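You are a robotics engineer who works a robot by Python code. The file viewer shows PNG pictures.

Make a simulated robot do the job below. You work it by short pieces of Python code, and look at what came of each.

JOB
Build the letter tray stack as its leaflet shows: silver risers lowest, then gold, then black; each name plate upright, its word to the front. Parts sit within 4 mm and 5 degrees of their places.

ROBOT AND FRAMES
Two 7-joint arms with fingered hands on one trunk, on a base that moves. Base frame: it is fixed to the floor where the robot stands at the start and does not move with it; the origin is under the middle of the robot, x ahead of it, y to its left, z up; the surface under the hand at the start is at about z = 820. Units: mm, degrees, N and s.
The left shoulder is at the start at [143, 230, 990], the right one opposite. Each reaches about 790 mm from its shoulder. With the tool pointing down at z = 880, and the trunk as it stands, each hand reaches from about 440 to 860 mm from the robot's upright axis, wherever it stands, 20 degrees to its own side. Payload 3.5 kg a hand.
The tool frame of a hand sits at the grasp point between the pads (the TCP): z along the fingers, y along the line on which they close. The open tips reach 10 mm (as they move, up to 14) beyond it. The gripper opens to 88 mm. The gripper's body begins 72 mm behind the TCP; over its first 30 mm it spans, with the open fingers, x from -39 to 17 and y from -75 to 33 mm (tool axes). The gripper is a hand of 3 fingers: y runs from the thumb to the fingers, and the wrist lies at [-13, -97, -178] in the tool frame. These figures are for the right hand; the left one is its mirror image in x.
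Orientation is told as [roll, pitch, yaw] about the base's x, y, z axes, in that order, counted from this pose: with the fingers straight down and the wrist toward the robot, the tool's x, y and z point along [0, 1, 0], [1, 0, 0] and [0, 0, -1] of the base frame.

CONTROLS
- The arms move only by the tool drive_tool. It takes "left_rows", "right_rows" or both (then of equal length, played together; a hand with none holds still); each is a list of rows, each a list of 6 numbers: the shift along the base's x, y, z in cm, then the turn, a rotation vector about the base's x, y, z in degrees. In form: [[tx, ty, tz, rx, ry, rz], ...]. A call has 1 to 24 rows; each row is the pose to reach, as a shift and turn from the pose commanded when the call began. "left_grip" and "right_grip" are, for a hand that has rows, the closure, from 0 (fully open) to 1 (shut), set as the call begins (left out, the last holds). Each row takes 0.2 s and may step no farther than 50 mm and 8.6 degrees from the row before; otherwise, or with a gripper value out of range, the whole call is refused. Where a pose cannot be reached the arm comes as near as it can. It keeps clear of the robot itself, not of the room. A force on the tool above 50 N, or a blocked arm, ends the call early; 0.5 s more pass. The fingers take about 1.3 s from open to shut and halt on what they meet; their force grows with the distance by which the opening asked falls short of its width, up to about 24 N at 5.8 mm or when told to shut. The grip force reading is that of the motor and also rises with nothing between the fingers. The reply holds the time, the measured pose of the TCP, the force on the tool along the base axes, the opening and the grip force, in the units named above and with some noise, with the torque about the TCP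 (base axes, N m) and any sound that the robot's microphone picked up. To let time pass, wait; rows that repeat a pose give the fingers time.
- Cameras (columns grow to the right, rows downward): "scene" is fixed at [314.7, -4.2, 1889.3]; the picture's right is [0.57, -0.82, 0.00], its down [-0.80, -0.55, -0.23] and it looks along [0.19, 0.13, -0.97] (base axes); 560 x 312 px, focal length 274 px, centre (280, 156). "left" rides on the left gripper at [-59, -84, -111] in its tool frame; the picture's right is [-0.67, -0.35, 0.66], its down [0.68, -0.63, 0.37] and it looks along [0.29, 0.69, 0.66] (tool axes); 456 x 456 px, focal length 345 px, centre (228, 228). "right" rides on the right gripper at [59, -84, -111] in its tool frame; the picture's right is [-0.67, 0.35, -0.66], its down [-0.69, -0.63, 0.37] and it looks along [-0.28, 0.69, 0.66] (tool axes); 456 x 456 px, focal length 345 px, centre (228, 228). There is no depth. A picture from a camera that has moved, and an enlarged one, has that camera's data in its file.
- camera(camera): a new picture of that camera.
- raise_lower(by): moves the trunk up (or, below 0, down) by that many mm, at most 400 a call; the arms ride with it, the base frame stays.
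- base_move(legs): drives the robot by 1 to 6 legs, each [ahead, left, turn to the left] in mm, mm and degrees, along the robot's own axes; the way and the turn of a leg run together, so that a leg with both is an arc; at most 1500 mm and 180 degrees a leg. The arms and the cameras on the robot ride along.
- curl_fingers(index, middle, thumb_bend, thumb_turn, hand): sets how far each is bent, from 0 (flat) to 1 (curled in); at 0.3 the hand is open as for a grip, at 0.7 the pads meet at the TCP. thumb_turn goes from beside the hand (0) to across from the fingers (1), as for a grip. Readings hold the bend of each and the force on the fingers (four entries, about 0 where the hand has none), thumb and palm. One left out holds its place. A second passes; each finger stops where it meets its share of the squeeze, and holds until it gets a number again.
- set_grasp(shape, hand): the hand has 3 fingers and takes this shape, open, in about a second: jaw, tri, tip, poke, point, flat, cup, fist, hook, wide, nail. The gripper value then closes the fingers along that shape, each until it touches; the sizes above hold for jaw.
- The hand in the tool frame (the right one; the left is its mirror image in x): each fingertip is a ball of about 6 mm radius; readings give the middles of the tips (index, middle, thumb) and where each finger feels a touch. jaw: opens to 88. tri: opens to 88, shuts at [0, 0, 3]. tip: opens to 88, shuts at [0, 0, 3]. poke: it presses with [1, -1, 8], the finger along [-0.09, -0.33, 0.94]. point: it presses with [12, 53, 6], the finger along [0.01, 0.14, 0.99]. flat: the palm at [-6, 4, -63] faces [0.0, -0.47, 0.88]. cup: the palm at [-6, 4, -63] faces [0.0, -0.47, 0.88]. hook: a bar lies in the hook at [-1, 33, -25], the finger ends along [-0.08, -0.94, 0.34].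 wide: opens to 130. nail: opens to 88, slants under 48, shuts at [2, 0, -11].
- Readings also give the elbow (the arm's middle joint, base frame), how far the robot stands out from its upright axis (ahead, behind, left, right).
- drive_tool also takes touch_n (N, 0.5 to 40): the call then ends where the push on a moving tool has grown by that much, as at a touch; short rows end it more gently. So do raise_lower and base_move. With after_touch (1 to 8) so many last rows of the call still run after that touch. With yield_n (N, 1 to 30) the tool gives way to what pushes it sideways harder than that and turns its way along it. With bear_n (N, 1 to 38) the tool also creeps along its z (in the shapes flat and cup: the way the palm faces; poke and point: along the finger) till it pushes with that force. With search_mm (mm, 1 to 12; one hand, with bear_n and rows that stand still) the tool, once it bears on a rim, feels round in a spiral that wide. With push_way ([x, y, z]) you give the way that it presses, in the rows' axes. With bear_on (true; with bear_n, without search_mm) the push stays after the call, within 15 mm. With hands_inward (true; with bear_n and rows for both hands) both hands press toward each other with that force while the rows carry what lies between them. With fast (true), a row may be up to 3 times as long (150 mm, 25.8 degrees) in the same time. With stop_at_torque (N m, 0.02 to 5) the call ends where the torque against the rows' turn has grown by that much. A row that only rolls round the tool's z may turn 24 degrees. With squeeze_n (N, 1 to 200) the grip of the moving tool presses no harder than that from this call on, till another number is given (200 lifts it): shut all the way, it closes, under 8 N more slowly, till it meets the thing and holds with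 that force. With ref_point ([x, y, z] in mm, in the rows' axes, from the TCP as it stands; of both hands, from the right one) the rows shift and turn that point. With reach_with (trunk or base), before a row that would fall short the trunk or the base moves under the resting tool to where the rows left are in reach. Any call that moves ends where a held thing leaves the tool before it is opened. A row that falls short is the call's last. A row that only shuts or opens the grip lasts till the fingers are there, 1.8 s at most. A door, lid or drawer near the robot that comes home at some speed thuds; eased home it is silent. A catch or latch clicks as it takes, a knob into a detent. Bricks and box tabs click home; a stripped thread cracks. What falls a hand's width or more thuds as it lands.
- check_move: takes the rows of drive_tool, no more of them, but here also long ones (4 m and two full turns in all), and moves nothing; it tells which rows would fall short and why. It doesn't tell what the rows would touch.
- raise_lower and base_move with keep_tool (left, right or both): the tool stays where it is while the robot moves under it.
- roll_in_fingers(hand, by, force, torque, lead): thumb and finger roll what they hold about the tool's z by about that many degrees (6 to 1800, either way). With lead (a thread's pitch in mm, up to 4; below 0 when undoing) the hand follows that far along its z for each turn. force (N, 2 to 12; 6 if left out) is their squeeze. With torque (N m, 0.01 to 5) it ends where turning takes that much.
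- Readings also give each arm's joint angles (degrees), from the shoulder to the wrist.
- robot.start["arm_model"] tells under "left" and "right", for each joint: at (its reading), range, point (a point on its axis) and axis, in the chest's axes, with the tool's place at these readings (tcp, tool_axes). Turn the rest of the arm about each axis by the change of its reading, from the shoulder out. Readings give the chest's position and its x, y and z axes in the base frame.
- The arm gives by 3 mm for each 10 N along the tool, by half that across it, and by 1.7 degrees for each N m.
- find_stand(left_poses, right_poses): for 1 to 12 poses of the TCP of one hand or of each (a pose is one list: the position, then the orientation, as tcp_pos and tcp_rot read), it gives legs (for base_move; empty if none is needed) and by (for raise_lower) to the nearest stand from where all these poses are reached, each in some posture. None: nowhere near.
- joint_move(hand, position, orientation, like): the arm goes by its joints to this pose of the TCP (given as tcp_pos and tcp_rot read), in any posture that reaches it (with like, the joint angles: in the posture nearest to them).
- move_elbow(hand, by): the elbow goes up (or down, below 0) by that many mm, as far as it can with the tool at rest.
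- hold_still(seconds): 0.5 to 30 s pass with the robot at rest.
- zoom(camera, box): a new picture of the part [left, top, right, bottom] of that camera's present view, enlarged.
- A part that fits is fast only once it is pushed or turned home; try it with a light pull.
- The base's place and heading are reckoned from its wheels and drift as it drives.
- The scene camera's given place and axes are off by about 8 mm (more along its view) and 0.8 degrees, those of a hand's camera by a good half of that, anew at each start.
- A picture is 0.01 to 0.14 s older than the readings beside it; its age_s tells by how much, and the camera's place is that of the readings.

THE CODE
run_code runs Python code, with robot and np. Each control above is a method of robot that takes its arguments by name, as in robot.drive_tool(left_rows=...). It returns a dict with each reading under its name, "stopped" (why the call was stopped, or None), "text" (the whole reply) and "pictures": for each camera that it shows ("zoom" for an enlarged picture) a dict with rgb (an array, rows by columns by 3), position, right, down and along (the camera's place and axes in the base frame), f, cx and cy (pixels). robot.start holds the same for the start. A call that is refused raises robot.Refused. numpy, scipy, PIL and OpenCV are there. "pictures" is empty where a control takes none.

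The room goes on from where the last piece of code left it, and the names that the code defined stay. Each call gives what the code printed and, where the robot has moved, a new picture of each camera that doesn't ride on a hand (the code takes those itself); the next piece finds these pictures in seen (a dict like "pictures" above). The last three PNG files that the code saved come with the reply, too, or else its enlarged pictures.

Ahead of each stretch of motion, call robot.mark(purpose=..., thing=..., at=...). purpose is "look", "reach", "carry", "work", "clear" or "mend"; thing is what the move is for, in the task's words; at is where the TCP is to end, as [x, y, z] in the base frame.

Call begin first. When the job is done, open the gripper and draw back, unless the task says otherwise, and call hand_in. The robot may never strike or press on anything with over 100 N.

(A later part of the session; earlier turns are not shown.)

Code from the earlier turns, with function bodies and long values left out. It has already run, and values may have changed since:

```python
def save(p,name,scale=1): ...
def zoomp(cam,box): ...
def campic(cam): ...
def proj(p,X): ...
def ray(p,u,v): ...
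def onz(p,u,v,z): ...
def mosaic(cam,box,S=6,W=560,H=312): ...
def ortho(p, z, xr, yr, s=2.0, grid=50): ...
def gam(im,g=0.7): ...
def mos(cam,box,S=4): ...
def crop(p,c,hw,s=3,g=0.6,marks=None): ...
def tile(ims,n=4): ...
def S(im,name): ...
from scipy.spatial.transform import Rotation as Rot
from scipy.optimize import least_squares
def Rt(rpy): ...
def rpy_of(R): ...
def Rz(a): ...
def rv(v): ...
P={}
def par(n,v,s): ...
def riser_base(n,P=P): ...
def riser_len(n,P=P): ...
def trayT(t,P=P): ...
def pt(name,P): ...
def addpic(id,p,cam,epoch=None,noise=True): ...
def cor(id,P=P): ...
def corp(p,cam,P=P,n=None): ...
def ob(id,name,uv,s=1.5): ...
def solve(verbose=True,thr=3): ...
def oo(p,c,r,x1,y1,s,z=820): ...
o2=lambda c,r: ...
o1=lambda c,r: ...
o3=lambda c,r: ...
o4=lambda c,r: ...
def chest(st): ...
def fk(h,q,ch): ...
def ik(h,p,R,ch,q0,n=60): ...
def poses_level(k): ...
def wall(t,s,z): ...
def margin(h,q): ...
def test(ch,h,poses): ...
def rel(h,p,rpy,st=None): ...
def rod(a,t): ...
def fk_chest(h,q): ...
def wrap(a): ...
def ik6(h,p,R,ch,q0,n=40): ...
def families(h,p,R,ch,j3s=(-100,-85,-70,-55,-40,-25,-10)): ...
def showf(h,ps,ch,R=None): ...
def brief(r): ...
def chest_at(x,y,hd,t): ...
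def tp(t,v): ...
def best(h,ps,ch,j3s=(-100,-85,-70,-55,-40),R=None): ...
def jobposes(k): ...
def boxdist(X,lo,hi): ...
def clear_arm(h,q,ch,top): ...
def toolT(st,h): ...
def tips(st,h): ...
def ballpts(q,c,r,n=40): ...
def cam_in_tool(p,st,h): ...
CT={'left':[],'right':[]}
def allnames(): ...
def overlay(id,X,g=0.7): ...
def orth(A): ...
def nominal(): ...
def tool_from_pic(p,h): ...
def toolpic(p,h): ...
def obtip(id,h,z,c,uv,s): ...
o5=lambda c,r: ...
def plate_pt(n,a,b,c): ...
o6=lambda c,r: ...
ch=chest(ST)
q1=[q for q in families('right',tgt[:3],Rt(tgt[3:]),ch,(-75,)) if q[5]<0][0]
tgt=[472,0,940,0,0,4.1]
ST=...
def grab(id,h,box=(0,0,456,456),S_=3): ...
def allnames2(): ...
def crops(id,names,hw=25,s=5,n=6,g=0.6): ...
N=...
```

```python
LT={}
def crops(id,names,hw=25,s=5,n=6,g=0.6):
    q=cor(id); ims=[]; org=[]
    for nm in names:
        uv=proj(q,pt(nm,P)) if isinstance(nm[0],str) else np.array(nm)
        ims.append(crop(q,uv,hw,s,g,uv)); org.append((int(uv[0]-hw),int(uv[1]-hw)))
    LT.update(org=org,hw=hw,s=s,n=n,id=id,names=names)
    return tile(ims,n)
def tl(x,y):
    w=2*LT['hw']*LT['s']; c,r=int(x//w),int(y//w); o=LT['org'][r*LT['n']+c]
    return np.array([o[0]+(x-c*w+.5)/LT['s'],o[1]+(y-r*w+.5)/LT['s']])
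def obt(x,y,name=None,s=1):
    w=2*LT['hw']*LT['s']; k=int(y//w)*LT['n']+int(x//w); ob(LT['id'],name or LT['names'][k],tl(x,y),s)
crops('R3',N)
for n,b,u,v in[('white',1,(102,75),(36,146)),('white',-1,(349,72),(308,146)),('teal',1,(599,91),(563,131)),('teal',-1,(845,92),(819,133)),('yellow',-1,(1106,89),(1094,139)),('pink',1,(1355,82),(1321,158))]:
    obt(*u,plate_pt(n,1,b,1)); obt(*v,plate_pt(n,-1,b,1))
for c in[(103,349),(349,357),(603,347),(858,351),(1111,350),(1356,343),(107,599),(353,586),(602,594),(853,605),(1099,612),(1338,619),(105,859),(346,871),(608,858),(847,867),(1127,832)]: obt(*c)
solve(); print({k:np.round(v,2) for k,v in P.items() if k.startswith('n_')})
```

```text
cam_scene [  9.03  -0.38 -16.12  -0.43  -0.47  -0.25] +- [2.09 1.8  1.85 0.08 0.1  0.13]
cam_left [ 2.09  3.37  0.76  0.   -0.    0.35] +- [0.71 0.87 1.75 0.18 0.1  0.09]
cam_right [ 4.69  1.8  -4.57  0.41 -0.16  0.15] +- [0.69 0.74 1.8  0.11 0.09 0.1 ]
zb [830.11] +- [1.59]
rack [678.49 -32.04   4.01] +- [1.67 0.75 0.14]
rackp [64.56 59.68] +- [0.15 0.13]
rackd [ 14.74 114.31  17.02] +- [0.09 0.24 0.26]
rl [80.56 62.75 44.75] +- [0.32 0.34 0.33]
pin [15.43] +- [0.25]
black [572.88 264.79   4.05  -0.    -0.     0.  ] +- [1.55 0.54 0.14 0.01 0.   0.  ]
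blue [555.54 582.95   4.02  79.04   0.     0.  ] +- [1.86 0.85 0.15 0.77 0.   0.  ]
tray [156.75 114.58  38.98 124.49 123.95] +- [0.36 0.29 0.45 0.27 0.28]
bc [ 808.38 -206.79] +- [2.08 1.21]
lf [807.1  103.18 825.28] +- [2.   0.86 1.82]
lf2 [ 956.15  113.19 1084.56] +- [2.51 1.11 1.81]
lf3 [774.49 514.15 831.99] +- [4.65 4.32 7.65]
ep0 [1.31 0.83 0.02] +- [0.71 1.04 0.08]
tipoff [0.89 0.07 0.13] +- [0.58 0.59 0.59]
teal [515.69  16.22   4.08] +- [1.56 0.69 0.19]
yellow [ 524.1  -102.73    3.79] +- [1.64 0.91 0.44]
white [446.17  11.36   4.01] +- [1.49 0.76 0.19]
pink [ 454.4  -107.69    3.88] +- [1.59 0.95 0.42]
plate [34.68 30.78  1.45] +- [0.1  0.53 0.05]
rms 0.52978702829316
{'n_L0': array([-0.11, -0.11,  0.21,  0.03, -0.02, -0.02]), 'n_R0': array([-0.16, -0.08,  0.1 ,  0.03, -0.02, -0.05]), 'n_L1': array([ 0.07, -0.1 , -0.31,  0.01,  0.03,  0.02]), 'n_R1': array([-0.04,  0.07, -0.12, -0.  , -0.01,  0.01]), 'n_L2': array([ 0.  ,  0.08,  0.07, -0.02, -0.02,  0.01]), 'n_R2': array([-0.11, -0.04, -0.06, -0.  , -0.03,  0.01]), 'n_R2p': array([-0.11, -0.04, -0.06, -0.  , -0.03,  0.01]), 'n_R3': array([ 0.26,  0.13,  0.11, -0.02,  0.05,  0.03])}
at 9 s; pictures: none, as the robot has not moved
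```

```python
from scipy.spatial.transform import Slerp
def now(h):
    return tool_from_pic(campic(h),h)
def curve(pts,blend):
    pts=[np.array(p,float) for p in pts]; out=[pts[0]]
    for i in range(1,len(pts)-1):
        a,b,c=pts[i-1],pts[i],pts[i+1]; la,lc=np.linalg.norm(b[:3]-a[:3]),np.linalg.norm(c[:3]-b[:3])
        bl=blend[i-1] if np.ndim(blend) else blend
        s=b+(a-b)*min(bl/max(la,1e-6),0.5); e=b+(c-b)*min(bl/max(lc,1e-6),0.5)
        for t in np.linspace(0,1,15): out.append((1-t)**2*s+2*t*(1-t)*b+t*t*e)
    out.append(pts[-1]); return np.array(out)
def profile(L,vmax,acc,v0=None,v1=None):
    v0=v0 or acc; v1=v1 or acc*0.6
    for n in range(1,200):
        v=np.minimum(np.minimum(v0+acc*np.arange(n),vmax),v1+acc*np.arange(n)[::-1])
        if v.sum()>=L: return np.cumsum(v)/v.sum()
def plan(h,wps,vmax=42,acc=12,blend=25,start=None,v0=None,v1=None,n=None):
    # wps: list of (pos, rpy or R or None); rows relative to the measured pose
    p0,R0_=start or now(h); pts=[np.zeros(6)]
    for p,r in wps:
        if r is None: w=pts[-1][3:]
        else: w=Rot.from_matrix((Rt(r) if np.ndim(r)==1 else r)@R0_.T).as_rotvec(degrees=True)
        pts.append(np.r_[np.array(p,float)-p0,w])
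    c=curve(pts,blend); d=np.diff(c,axis=0)
    ds=np.maximum(np.linalg.norm(d[:,:3],axis=1),np.linalg.norm(d[:,3:],axis=1)*vmax/7.5)+1e-9
    s=np.r_[0,np.cumsum(ds)]; f=profile(s[-1],vmax,acc,v0,v1)
    if n: f=np.interp(np.arange(1,n+1)/n,np.arange(len(f)+1)/len(f),np.r_[0,f])
    rows=np.stack([np.interp(f*s[-1],s,c[:,k]) for k in range(6)],1); rows[:,:3]/=10
    return np.round(rows,3).tolist()
def drive(h,rows,grip=None,check=True,**kw):
    global ST
    if check:
        t=robot.check_move(**{h+'_rows':rows})['text']
        if 'every row is in reach' not in t: print('NOT MOVED:',t); raise RuntimeError('short')
    a={h+'_rows':rows}
    if grip is not None: a[h+'_grip']=grip
    ST=robot.drive_tool(**a,**kw); short(h); return ST
def short(h):
    r=ST; p=campic(h); o,R=tool_from_pic(p,h); CT[h].append(cam_in_tool(p,r,h))
    print('t',r['clock'],h[0].upper(),o,rpy_of(R),'F',np.array(r[h+'_contact_force']),'T',np.array(r[h+'_ft_torque']),'w',r[h+'_gripper_width'],'g',r[h+'_grasp_force'],'q',np.round(r[h+'_joint angles']).astype(int),'stop:',r['stopped'],{k:r[k] for k in r if k not in robot.start})
YAW=4.03
g=np.array([446.2,11.4,858.0])
robot.mark(purpose='reach',thing='white name plate',at=g.tolist())
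rows=plan('right',[(g+[0,0,35],[0,0,YAW]),(g,None)],vmax=20,acc=6); print(len(rows))
drive('right',rows,grip=0.68); print(ST['text'])
R4=grab('R4','right',(60,150,380,456),4)
S(overlay('R4',[pt(n,P) for n in allnames2()]+list(tips(ST,'right'))),'r.png')
```

```text
8
t 11.9 R [446.6   11.62 860.  ] [ 0.2  -0.21  3.8 ] F [ 0.2  0.  -0.7] T [0.   0.   0.01] w 28.3 g 0.1 q [ 68  93 -83 142  49 -66 104] stop: None {"right joints allow a turn about the tool's z of": [40.0, -30.0]}
clock: 11.9
left_tcp_pos: [542.2, 533.6, 1264.1]
left_tcp_rot: [0.0, -0.1, 0.4]
left_contact_force: [-0.6, -0.3, -0.1]
left_ft_torque: [-0.03, 0.0, -0.02]
left_gripper_width: 87.5
left_grasp_force: 0.1
left_shape: jaw
left_bend: [0.3, 0.3, 0.3, 0.97]
left_finger forces: [0.0, 0.0, 0.0, 0.0, 0.0, 0.0]
left_fingertips: [[-4.8, 48.7, 2.2], [8.9, 49.7, 2.9], [-0.6, -50.1, 1.8]]
left_joint angles: [123.1, 80.1, -67.4, 96.2, 132.4, -114.8, 83.5]
left_elbow: [277.1, 731.4, 1294.4]
right_tcp_pos: [445.7, 10.7, 860.1]
right_tcp_rot: [0.2, -0.2, 3.9]
right_contact_force: [0.2, 0.0, -0.7]
right_ft_torque: [0.0, 0.0, 0.01]
right_gripper_width: 28.3
right_grasp_force: 0.1
right_shape: jaw
right_bend: [0.58, 0.57, 0.58, 1.0]
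right_finger forces: [0.0, 0.0, 0.0, 0.0, 0.0, 0.0]
right_fingertips: [[5.5, 19.4, 3.0], [-8.7, 19.7, 3.2], [0.4, -20.9, 2.7]]
right_joint angles: [67.8, 93.0, -83.4, 142.2, 49.0, -65.6, 104.2]
right_elbow: [228.9, -238.2, 1162.1]
right joints allow a turn about the tool's z of: [40.0, -30.0]
trunk travel left (down, up): [-204.0, 250.0]
robot x, y, heading: [41.8, 279.7, 0.3]
stands out: [563.0, 241.0, 512.0, 591.0]
chest position: [67.8, 280.7, 1126.0]
chest axes: [[0.9861, 0.0055, -0.1659], [-0.0056, 1.0, 0.0002], [0.1659, 0.0007, 0.9861]]
R4 tcp from cam [446.6   11.62 860.  ] [ 0.2  -0.21  3.8 ]
at 12 s; pictures: scene, r.png
```

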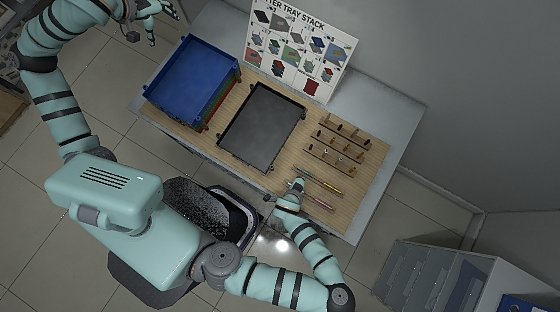

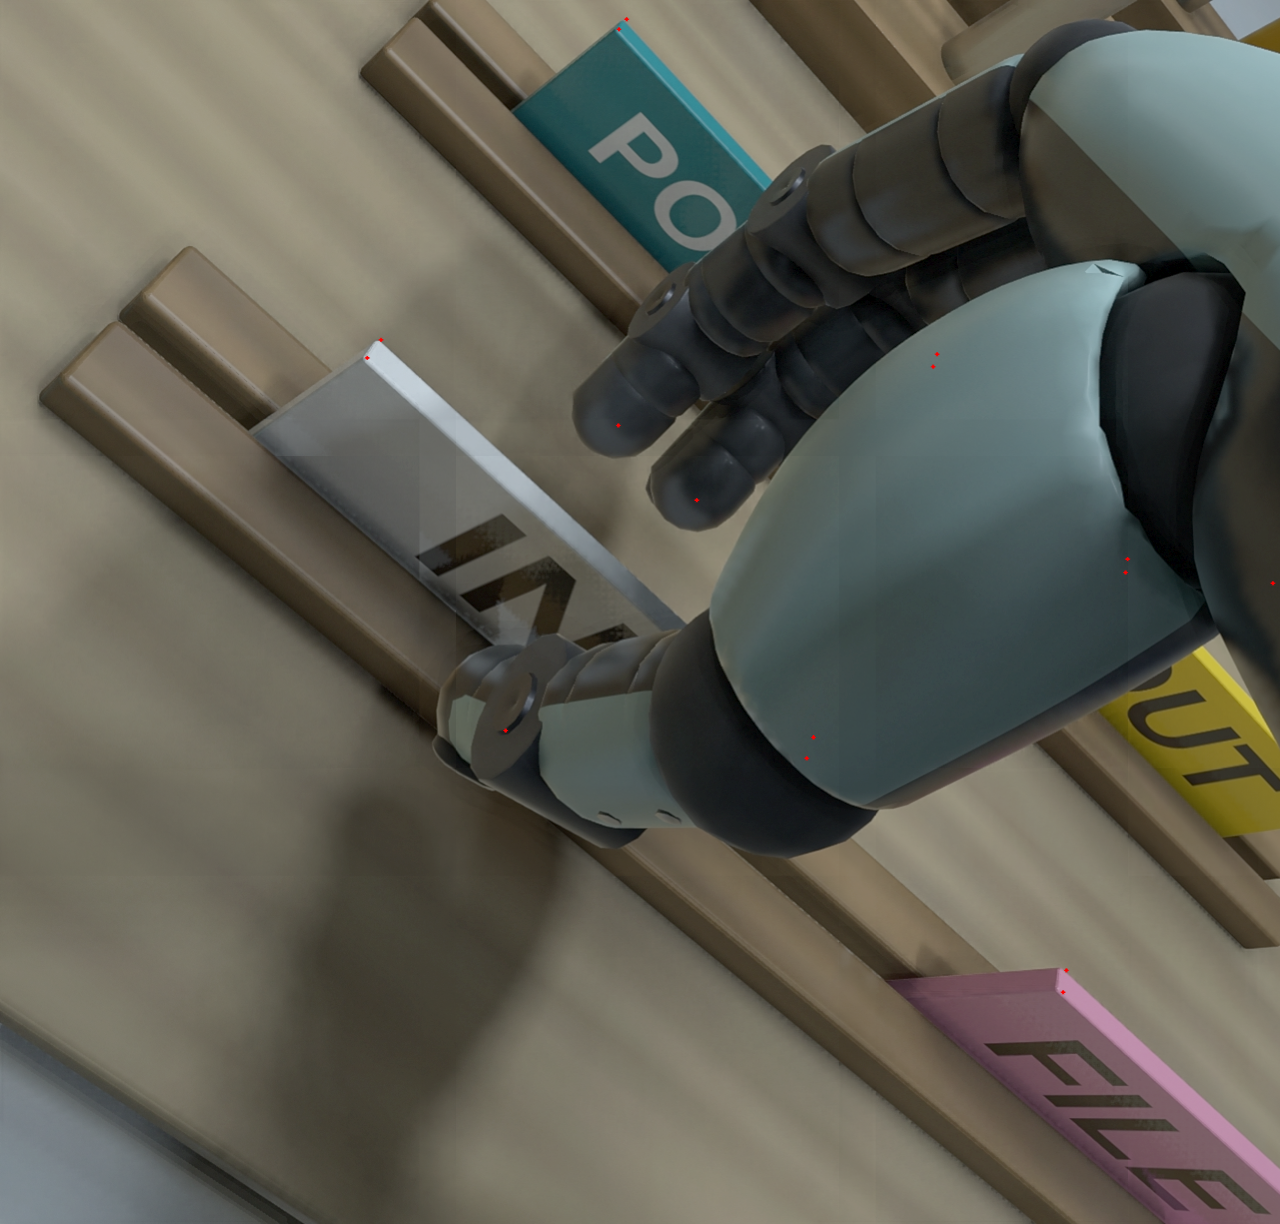

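```python
ft=np.array(ST['right_fingertips'])
addpic('tr4',toolpic(R4,'right'),'right',noise=False)
N=[plate_pt('white',0,1,1),plate_pt('teal',0,1,1),plate_pt('pink',0,1,1),(614,416),(700,485),(470,700)]
q=cor('tr4')
im1=crops('R4',N[:3],hw=60,s=3,n=3)
im2=tile([crop(q,proj(q,c),90,2,0.5,proj(q,ballpts(q,c+P['tipoff'],5.7))) for c in ft],3)
S(tile([im1,im2],1),'c.png')
```

```text
at 12 s; pictures: c.png
```

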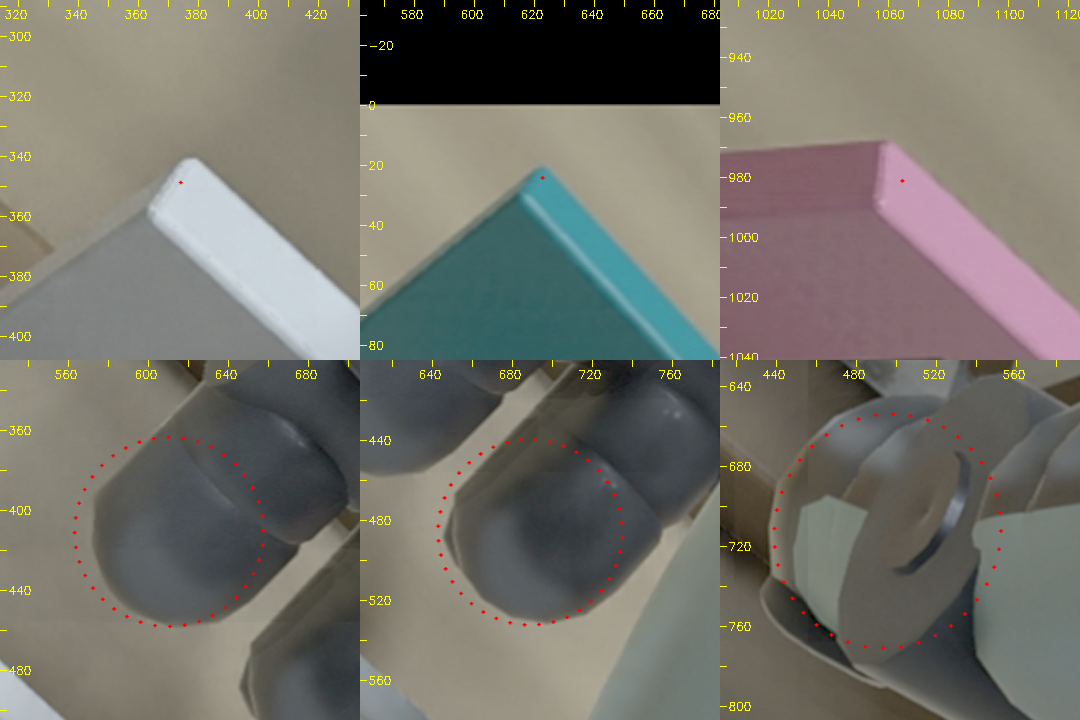

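```python
for n,u,v in[('white',(191,155),(146,211)),('teal',(541,165),(521,192)),('pink',(888,140),(872,207))]:
    obt(*u,plate_pt(n,1,1,1),1.3); obt(*v,plate_pt(n,-1,1,1),1.3)
ob('tr4',('fn',lambda Q,c=ft[0]:c+Q['tipoff']),(616,413),3); ob('tr4',('fn',lambda Q,c=ft[1]:c+Q['tipoff']),(694,487),3)
solve(False); print(P['white'],P['zb'],P['plate'],P['cam_right'])
o,R=now('right')
g=np.array([*P['white'][:2],P['zb'][0]+P['plate'][1]-2.8])+Rz(YAW)@[0.5,0,0]
rows=plan('right',[(g,[0,0,YAW])],n=2); rows+= [rows[-1]]*3; print(rows)
drive('right',rows,grip=1.0); print(ST['right_fingertips'],ST['right_finger forces'])
R5=grab('R5','right',(100,180,300,380),6)
S(overlay('R5',[pt(n,P) for n in allnames2()]),'r.png')
```

```text
rms 0.5384201514916666
[446.11  11.55   3.96] [829.63] [34.73 30.6   1.46] [ 4.33  1.73 -4.74  0.38 -0.11  0.19]
[[0.0, -0.002, -0.128, -0.107, 0.097, 0.116], [0.001, -0.004, -0.257, -0.213, 0.193, 0.233], [0.001, -0.004, -0.257, -0.213, 0.193, 0.233], [0.001, -0.004, -0.257, -0.213, 0.193, 0.233], [0.001, -0.004, -0.257, -0.213, 0.193, 0.233]]
t 13.4 R [445.93  11.83 857.33] [-0.24  0.08  4.24] F [0.9 0.3 1. ] T [ 0.02  0.01 -0.03] w 0.0 g 0.0 q [ 68  92 -84 142  49 -66 104] stop: None {'left_mean force': [-0.14, -0.05, 0.06], 'right_mean force': [-0.11, 0.05, 0.18], 'right_touch': [None, [-8.8, 1.7, 4.1], [-0.7, -0.6, 4.7]], "right joints allow a turn about the tool's z of": [50.0, -30.0]}
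[[4.2, 8.1, 2.4], [-8.8, 6.5, 3.8], [-0.1, -6.3, 2.6]] [0.3, 1.9, 0.1, 0.0, 2.1, 0.0]
R5 tcp from cam [445.93  11.83 857.33] [-0.24  0.08  4.24]
at 13 s; pictures: scene, r.png
```

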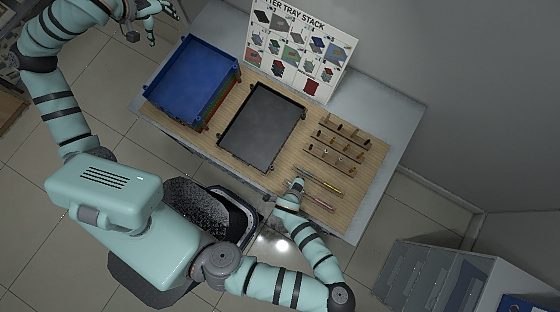

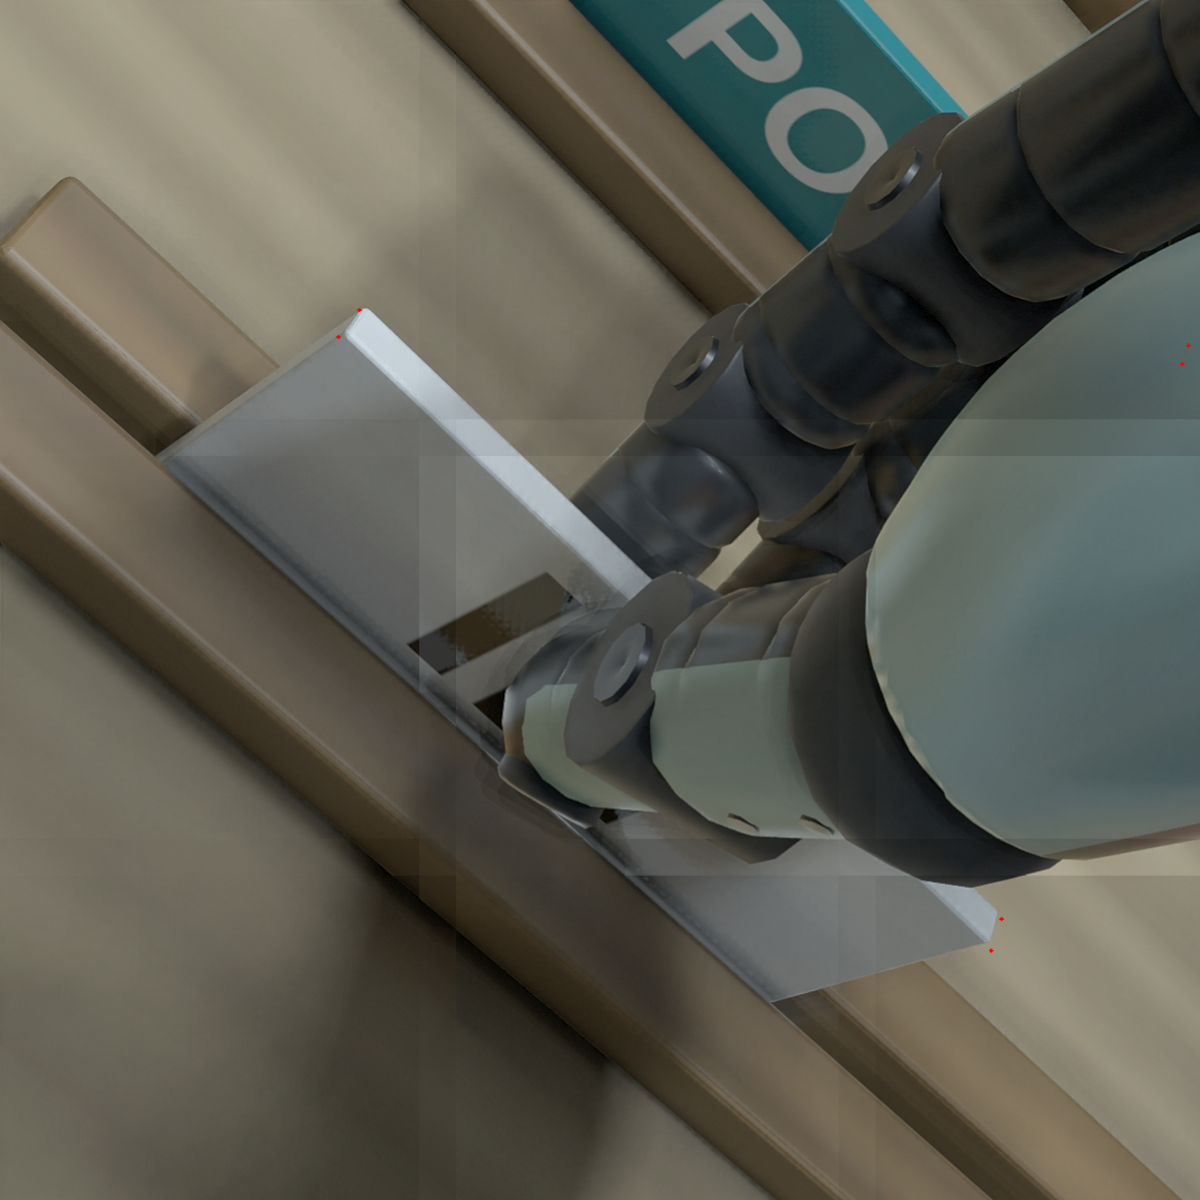

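```python
ST=robot.hold_still(seconds=0.6)
def fing(h='right'): print('tips',ST[h+'_fingertips'],'forces',ST[h+'_finger forces'],'bend',ST[h+'_bend'],'touch',ST.get(h+'_touch'),'w',ST[h+'_gripper_width'],'g',ST[h+'_grasp_force'],'meanF',ST.get(h+'_mean force'))
fing(); print(ST['clock'])
```

```text
tips [[5.8, 5.9, 3.5], [-8.1, 5.6, 4.0], [0.7, -4.5, 3.0]] forces [12.9, 8.6, 0.0, 0.1, 21.7, 0.0] bend [0.7, 0.69, 0.7, 1.0] touch [[6.3, 3.1, 2.8], [-7.5, 2.4, 2.9], [-0.3, -0.5, 3.1]] w 0.0 g 23.4 meanF [0.27, -0.3, 0.23]
14.0
at 14 s; pictures: scene
```

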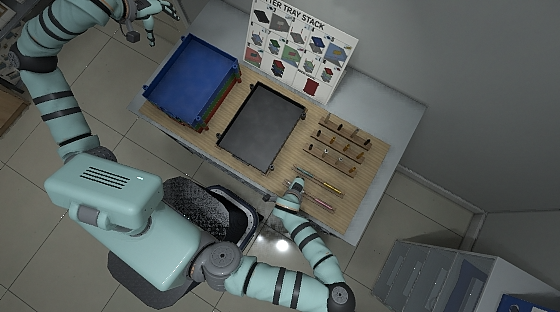

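```python
o,R=now('right')
hp=tp('black',[-158.8,0,0])-Rz(YAW)@[0.6,0,0]; print(hp)
hov=np.array([hp[0],hp[1],885])
robot.mark(purpose='carry',thing='white name plate',at=[hp[0],hp[1],861])
rows=plan('right',[(o+[0,0,32],None),([466,55,916],[0,0,YAW]),([452,185,916],None),(hov+[0,0,22],None),(hov,None)],vmax=36,acc=8,blend=[14,40,40,18]); print(len(rows))
drive('right',rows); fing()
R6=grab('R6','right',(60,170,300,410),6)
S(gam(R6['rgb'],0.6),'r.png')
Z6=mos('scene',[215,130,285,190],6); addpic('Z6',Z6,'scene'); S(gam(ortho(cor('Z6'),870,(380,460),(180,330),8,grid=10),0.6),'o1.png')
```

```text
[414.18 254.01 829.63]
13
t 17.6 R [414.88 253.69 886.24] [-0.16 -0.12  4.23] F [ 0.6 -0.1  0.3] T [ 0.    0.02 -0.02] w 0.0 g 24.0 q [  93   38  -89  136   82 -117  155] stop: None {'right_touch': [[4.3, 4.3, 2.3], [-4.9, 1.7, 2.6], [1.6, -2.0, 3.0]], "right joints allow a turn about the tool's z of": [10.0, -340.0]}
tips [[4.4, 5.7, 3.4], [-5.7, 5.5, 2.8], [2.3, -4.3, 3.4]] forces [16.0, 10.6, 0.0, 0.0, 25.7, 0.0] bend [0.7, 0.71, 0.7, 1.0] touch [[4.3, 4.3, 2.3], [-4.9, 1.7, 2.6], [1.6, -2.0, 3.0]] w 0.0 g 24.0 meanF None
R6 tcp from cam [414.88 253.69 886.24] [-0.16 -0.12  4.23]
at 18 s; pictures: scene, r.png, o1.png
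```

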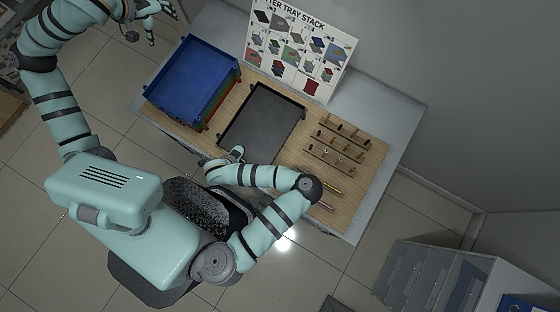

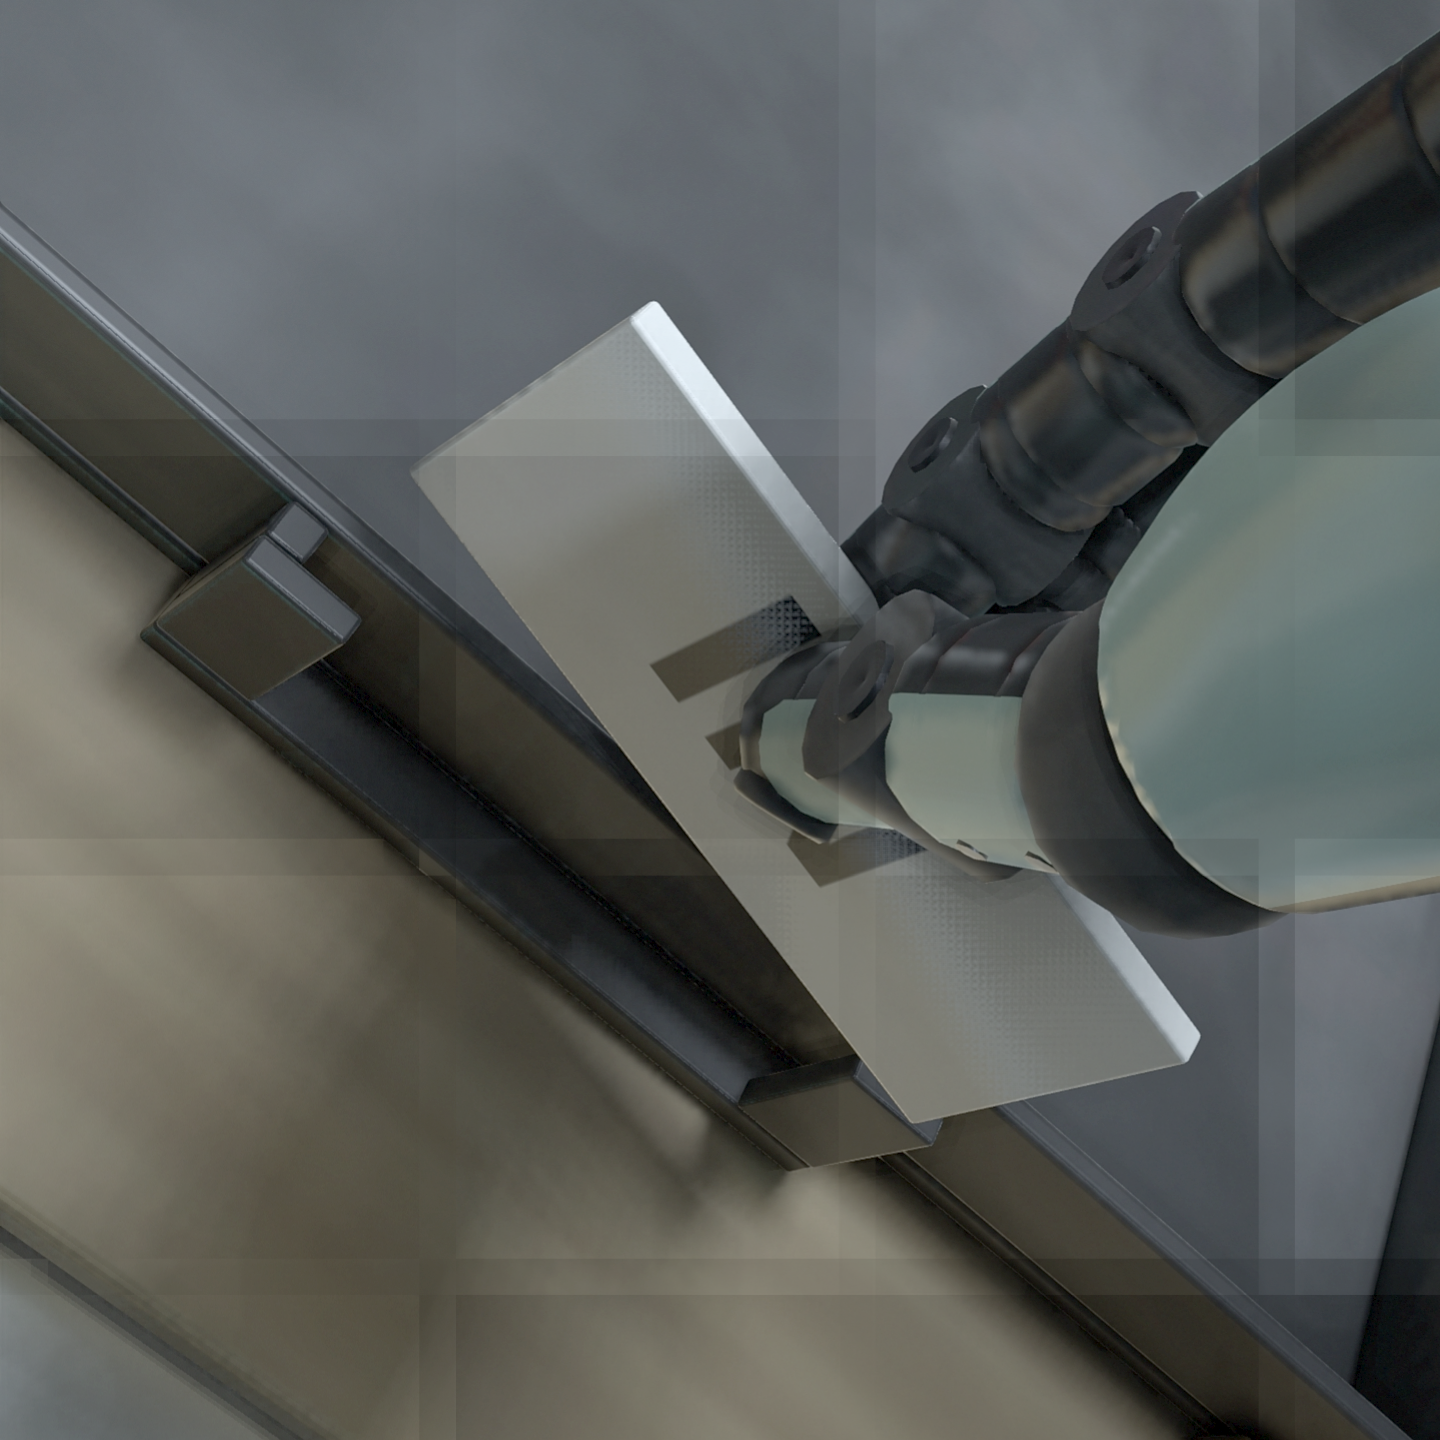

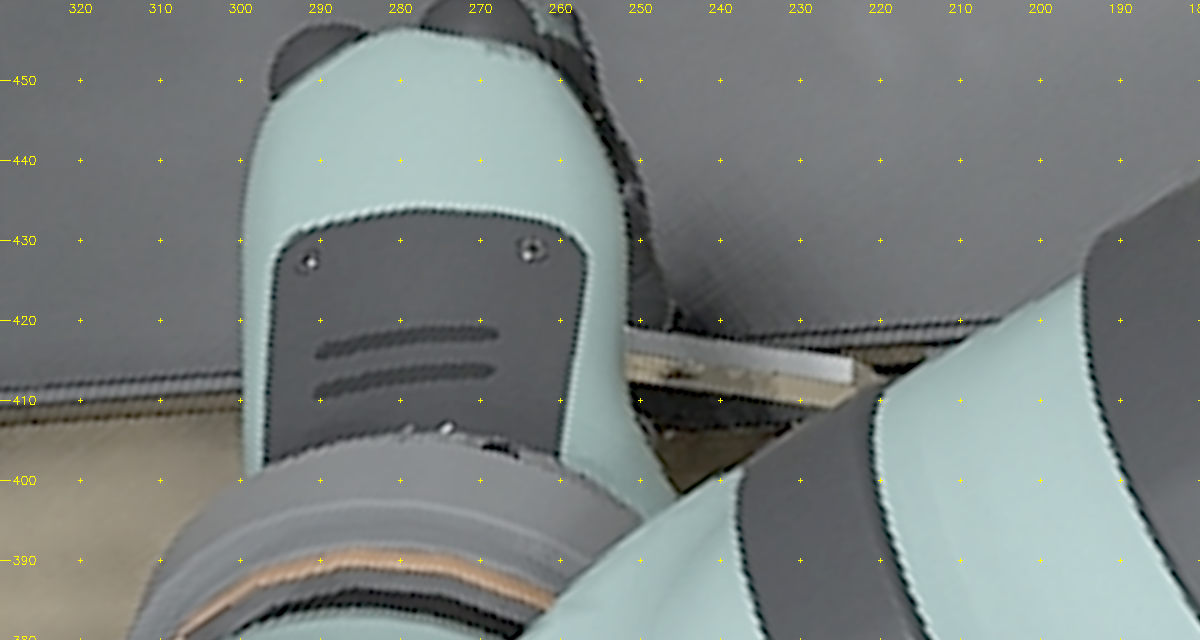

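```python
S(crops('R6',[(645,315),(420,470),(915,1115),(1190,1050),(300,535),(345,625),(250,555),(150,630),(860,1075),(930,1135),(795,1165),(255,700)],hw=40,s=4,n=4,g=0.5),'c.png')
```

```text
at 18 s; pictures: c.png
```

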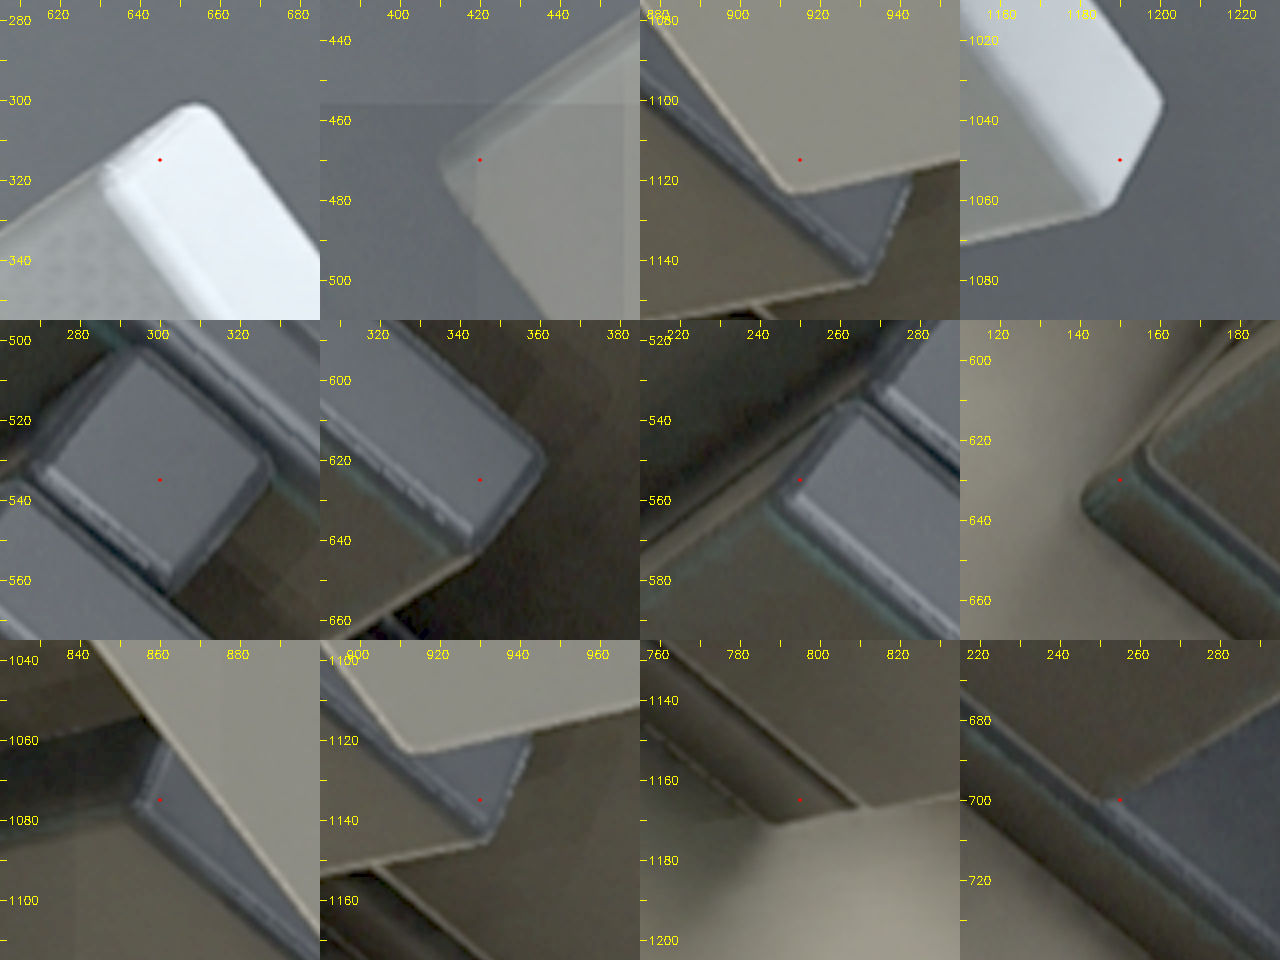

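```python
par('hold',[4,2.5,35.3,39,29,20,2.5],[1,1,2,2,2,3,1])
def hold_pt(t,i,j,k):
    # i: 0 wall, 1 lip back, 2 lip front ; j: +-1 slot end, +-2 outer end, +-3 lip's inner end ; k: 1 top, 0 bottom, 2 floor
    def f(Q):
        h=Q['hold']; o,R=trayT(t,Q)
        return o+R@np.array([-Q['tray'][0]-[0,h[0],h[0]+h[1]][i],np.sign(j)*h[1+abs(j)],[0,h[5],h[6]][k]])
    return ('fn',f)
for c,k in[((134,335),(0,2,1)),((277,468),(0,1,1)),((170,597),(1,1,1)),((26,470),(1,2,1)),((549,457),(1,3,1)),((475,555),(2,3,1)),((776,490),(2,2,1)),((1076,505),(2,2,0)),((133,808),(2,-3,1)),((487,846),(2,-2,1)),((535,738),(1,-2,1)),((776,828),(2,-2,0)),((1098,802),(2,3,2))]: obt(*c,hold_pt('black',*k),2)
PL=[((203,96),(1,1,1)),((96,175),(-1,1,1)),((436,170),(-1,1,0)),((788,196),(-1,-1,0)),((1108,213),(-1,-1,1)),((1166,103),(1,-1,1))]
plobs=[(tl(*c),k) for c,k in PL]
solve()
def fit_plate(q,obs,x0,dims=None,show=True):
    d=P['plate'] if dims is None else dims
    def pts(x): return np.array([x[:3]+Rot.from_euler('xyz',x[3:6],degrees=True).as_matrix()@[a*d[2],b*d[0],c*d[1]] for _,(a,b,c) in obs])
    s=least_squares(lambda x:(proj(q,pts(x))-np.array([u for u,_ in obs])).ravel(),x0)
    if show: print('plate bottom centre',s.x[:3],'rpy',s.x[3:],'res',np.round(s.fun,1),'sd',1.5*np.sqrt(np.diag(np.linalg.inv(s.jac.T@s.jac))))
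    return s.x
xp=fit_plate(cor('R6'),plobs,[414,254,858,0,0,-8])
o,R=now('right'); Rp=Rot.from_euler('xyz',xp[3:],degrees=True).as_matrix()
print('tips in plate frame',(o+np.array(ST['right_fingertips'])@R.T-xp[:3])@Rp)
print('slot',tp('black',[-P['tray'][0]-P['hold'][0]/2,0,P['hold'][5]]))
S(crops('M1',[hold_pt('black',*k) for k in[(2,2,1),(2,3,1),(2,-3,1),(2,-2,1),(2,-2,0)]],hw=15,s=9,n=5,g=0.5),'c.png')
```

```text
cam_scene [  9.06  -0.3  -17.15  -0.42  -0.48  -0.27] +- [1.85 1.71 1.52 0.08 0.09 0.09]
cam_left [ 1.92  3.5   0.92 -0.04 -0.02  0.36] +- [0.69 0.8  1.51 0.15 0.1  0.08]
cam_right [ 4.51  1.95 -4.51  0.43 -0.15  0.14] +- [0.62 0.63 1.5  0.09 0.07 0.07]
zb [829.21] +- [1.25]
rack [678.92 -32.1    4.03] +- [1.31 0.64 0.11]
rackp [64.68 59.78] +- [0.12 0.1 ]
rackd [ 14.75 114.51  17.08] +- [0.09 0.17 0.25]
rl [80.67 62.82 44.81] +- [0.3  0.33 0.32]
pin [15.46] +- [0.25]
black [572.99 265.19   4.06  -0.    -0.     0.  ] +- [1.25 0.47 0.1  0.01 0.   0.  ]
blue [555.52 583.8    4.03  79.3    0.     0.  ] +- [1.49 0.62 0.11 0.74 0.   0.  ]
tray [157.04 114.77  39.15 124.7  124.15] +- [0.27 0.23 0.43 0.21 0.21]
bc [ 809.11 -207.14] +- [1.63 1.02]
lf [807.71 103.38 824.41] +- [1.68 0.79 1.51]
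lf2 [ 957.07  113.41 1084.03] +- [2.17 0.96 1.64]
lf3 [774.89 515.01 831.24] +- [4.54 4.29 7.61]
ep0 [1.31 0.54 0.03] +- [0.61 0.96 0.08]
tipoff [0.58 0.04 0.12] +- [0.51 0.58 0.59]
teal [515.89  16.2    4.07] +- [1.26 0.55 0.17]
yellow [ 524.3  -102.99    3.82] +- [1.31 0.71 0.43]
white [446.21  11.28   4.02] +- [1.2  0.57 0.16]
pink [ 454.45 -107.89    3.88] +- [1.27 0.71 0.41]
plate [34.74 30.76  1.46] +- [0.08 0.47 0.04]
hold [ 3.89  2.75 35.69 39.46 29.23 21.53  3.52] +- [0.16 0.12 0.17 0.14 0.13 0.26 0.4 ]
rms 0.5324949583351607
plate bottom centre [414.72 254.85 858.02] rpy [ 1.01  3.16 -7.36] res [-1.   1.6  2.2 -0.2 -1.8 -2.3  3.1  1.6 -1.  -0.4 -1.4 -0.4] sd [0.16 0.12 0.21 0.2  0.25 0.2 ]
tips in plate frame [[ 3.64  4.76 24.98]
 [ 5.43 -5.16 25.88]
 [-5.72  0.68 24.52]]
slot [414.4  253.95 850.74]
at 18 s; pictures: c.png
```

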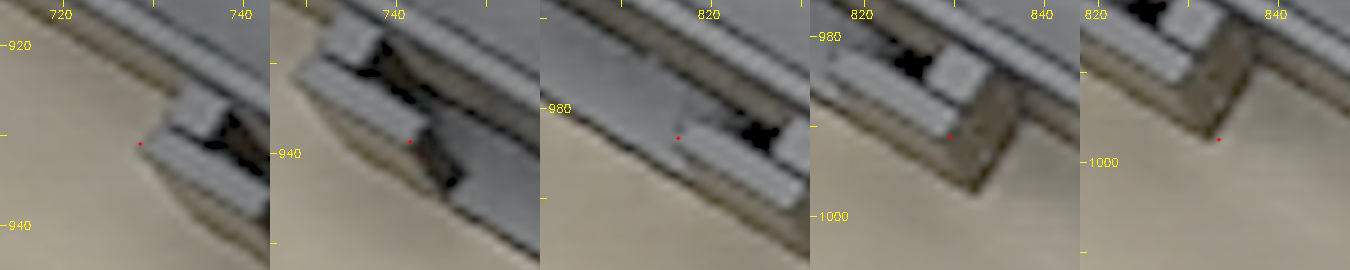

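```python
def E(r): return Rot.from_euler('xyz',r,degrees=True).as_matrix()
def hand_for(o,R,po,pR,to,tR):
    D=tR@pR.T; return to+D@(o-po),D@R
def slot(t): return tp(t,[-P['tray'][0]-P['hold'][0]/2,0,P['hold'][5]])
o,R=now('right')
inh=((xp[:3]-o)@R,R.T@E(xp[3:]))
to,tR=hand_for(o,R,xp[:3],E(xp[3:]),slot('black')+[0,0,3],trayT('black')[1])
print(to,rpy_of(tR))
rows=plan('right',[(to,tR)],vmax=20,acc=7); print(rows)
drive('right',rows); fing()
R7=grab('R7','right',(60,170,300,410),6)
def plate_corners(x):
    d=P['plate']; return np.array([x[:3]+E(x[3:])@[a*d[2],b*d[0],c*d[1]] for a,b,c in PK])
PK=[(1,1,1),(-1,1,1),(-1,1,0),(-1,-1,0),(-1,-1,1),(1,-1,1)]
def plate_pred(h='right'):
    o,R=now(h); return np.r_[o+R@inh[0],Rot.from_matrix(R@inh[1]).as_euler('xyz',degrees=True)]
xq=plate_pred(); print(xq)
q=cor('R7'); uv=proj(q,plate_corners(xq))
S(crops('R7',[tuple(u) for u in uv]+[hold_pt('black',2,2,1),hold_pt('black',2,-2,1)],hw=40,s=4,n=4,g=0.5),'c.png'); S(gam(R7['rgb'],0.6),'r.png')
```

```text
[413.2  253.23 881.95] [-1.79 -3.01 15.72]
[[-0.032, -0.009, -0.082, -0.212, -0.604, 2.2], [-0.097, -0.026, -0.247, -0.637, -1.811, 6.601], [-0.148, -0.04, -0.379, -0.976, -2.776, 10.122], [-0.168, -0.046, -0.429, -1.104, -3.138, 11.443]]
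t 18.8 R [412.03 252.35 880.6 ] [-1.49 -3.04 15.28] F [0.3 0.7 0.6] T [-0.03 -0.01 -0.04] w 0.0 g 23.9 q [  89   41  -89  139   72 -112  142] stop: None {'right_touch': [[6.4, 2.7, 3.1], [-7.1, 1.2, 3.4], [1.9, -0.5, 2.2]], "right joints allow a turn about the tool's z of": [20.0, -70.0]}
tips [[5.3, 6.0, 2.9], [-6.9, 5.0, 3.2], [2.3, -4.3, 3.4]] forces [15.5, 9.7, 0.0, 0.0, 25.4, 0.0] bend [0.7, 0.71, 0.7, 1.0] touch [[6.4, 2.7, 3.1], [-7.1, 1.2, 3.4], [1.9, -0.5, 2.2]] w 0.0 g 23.9 meanF None
R7 tcp from cam [412.03 252.35 880.6 ] [-1.49 -3.04 15.28]
[413.21 253.2  852.39   0.3    0.03   3.64]
at 19 s; pictures: scene, c.png, r.png
```

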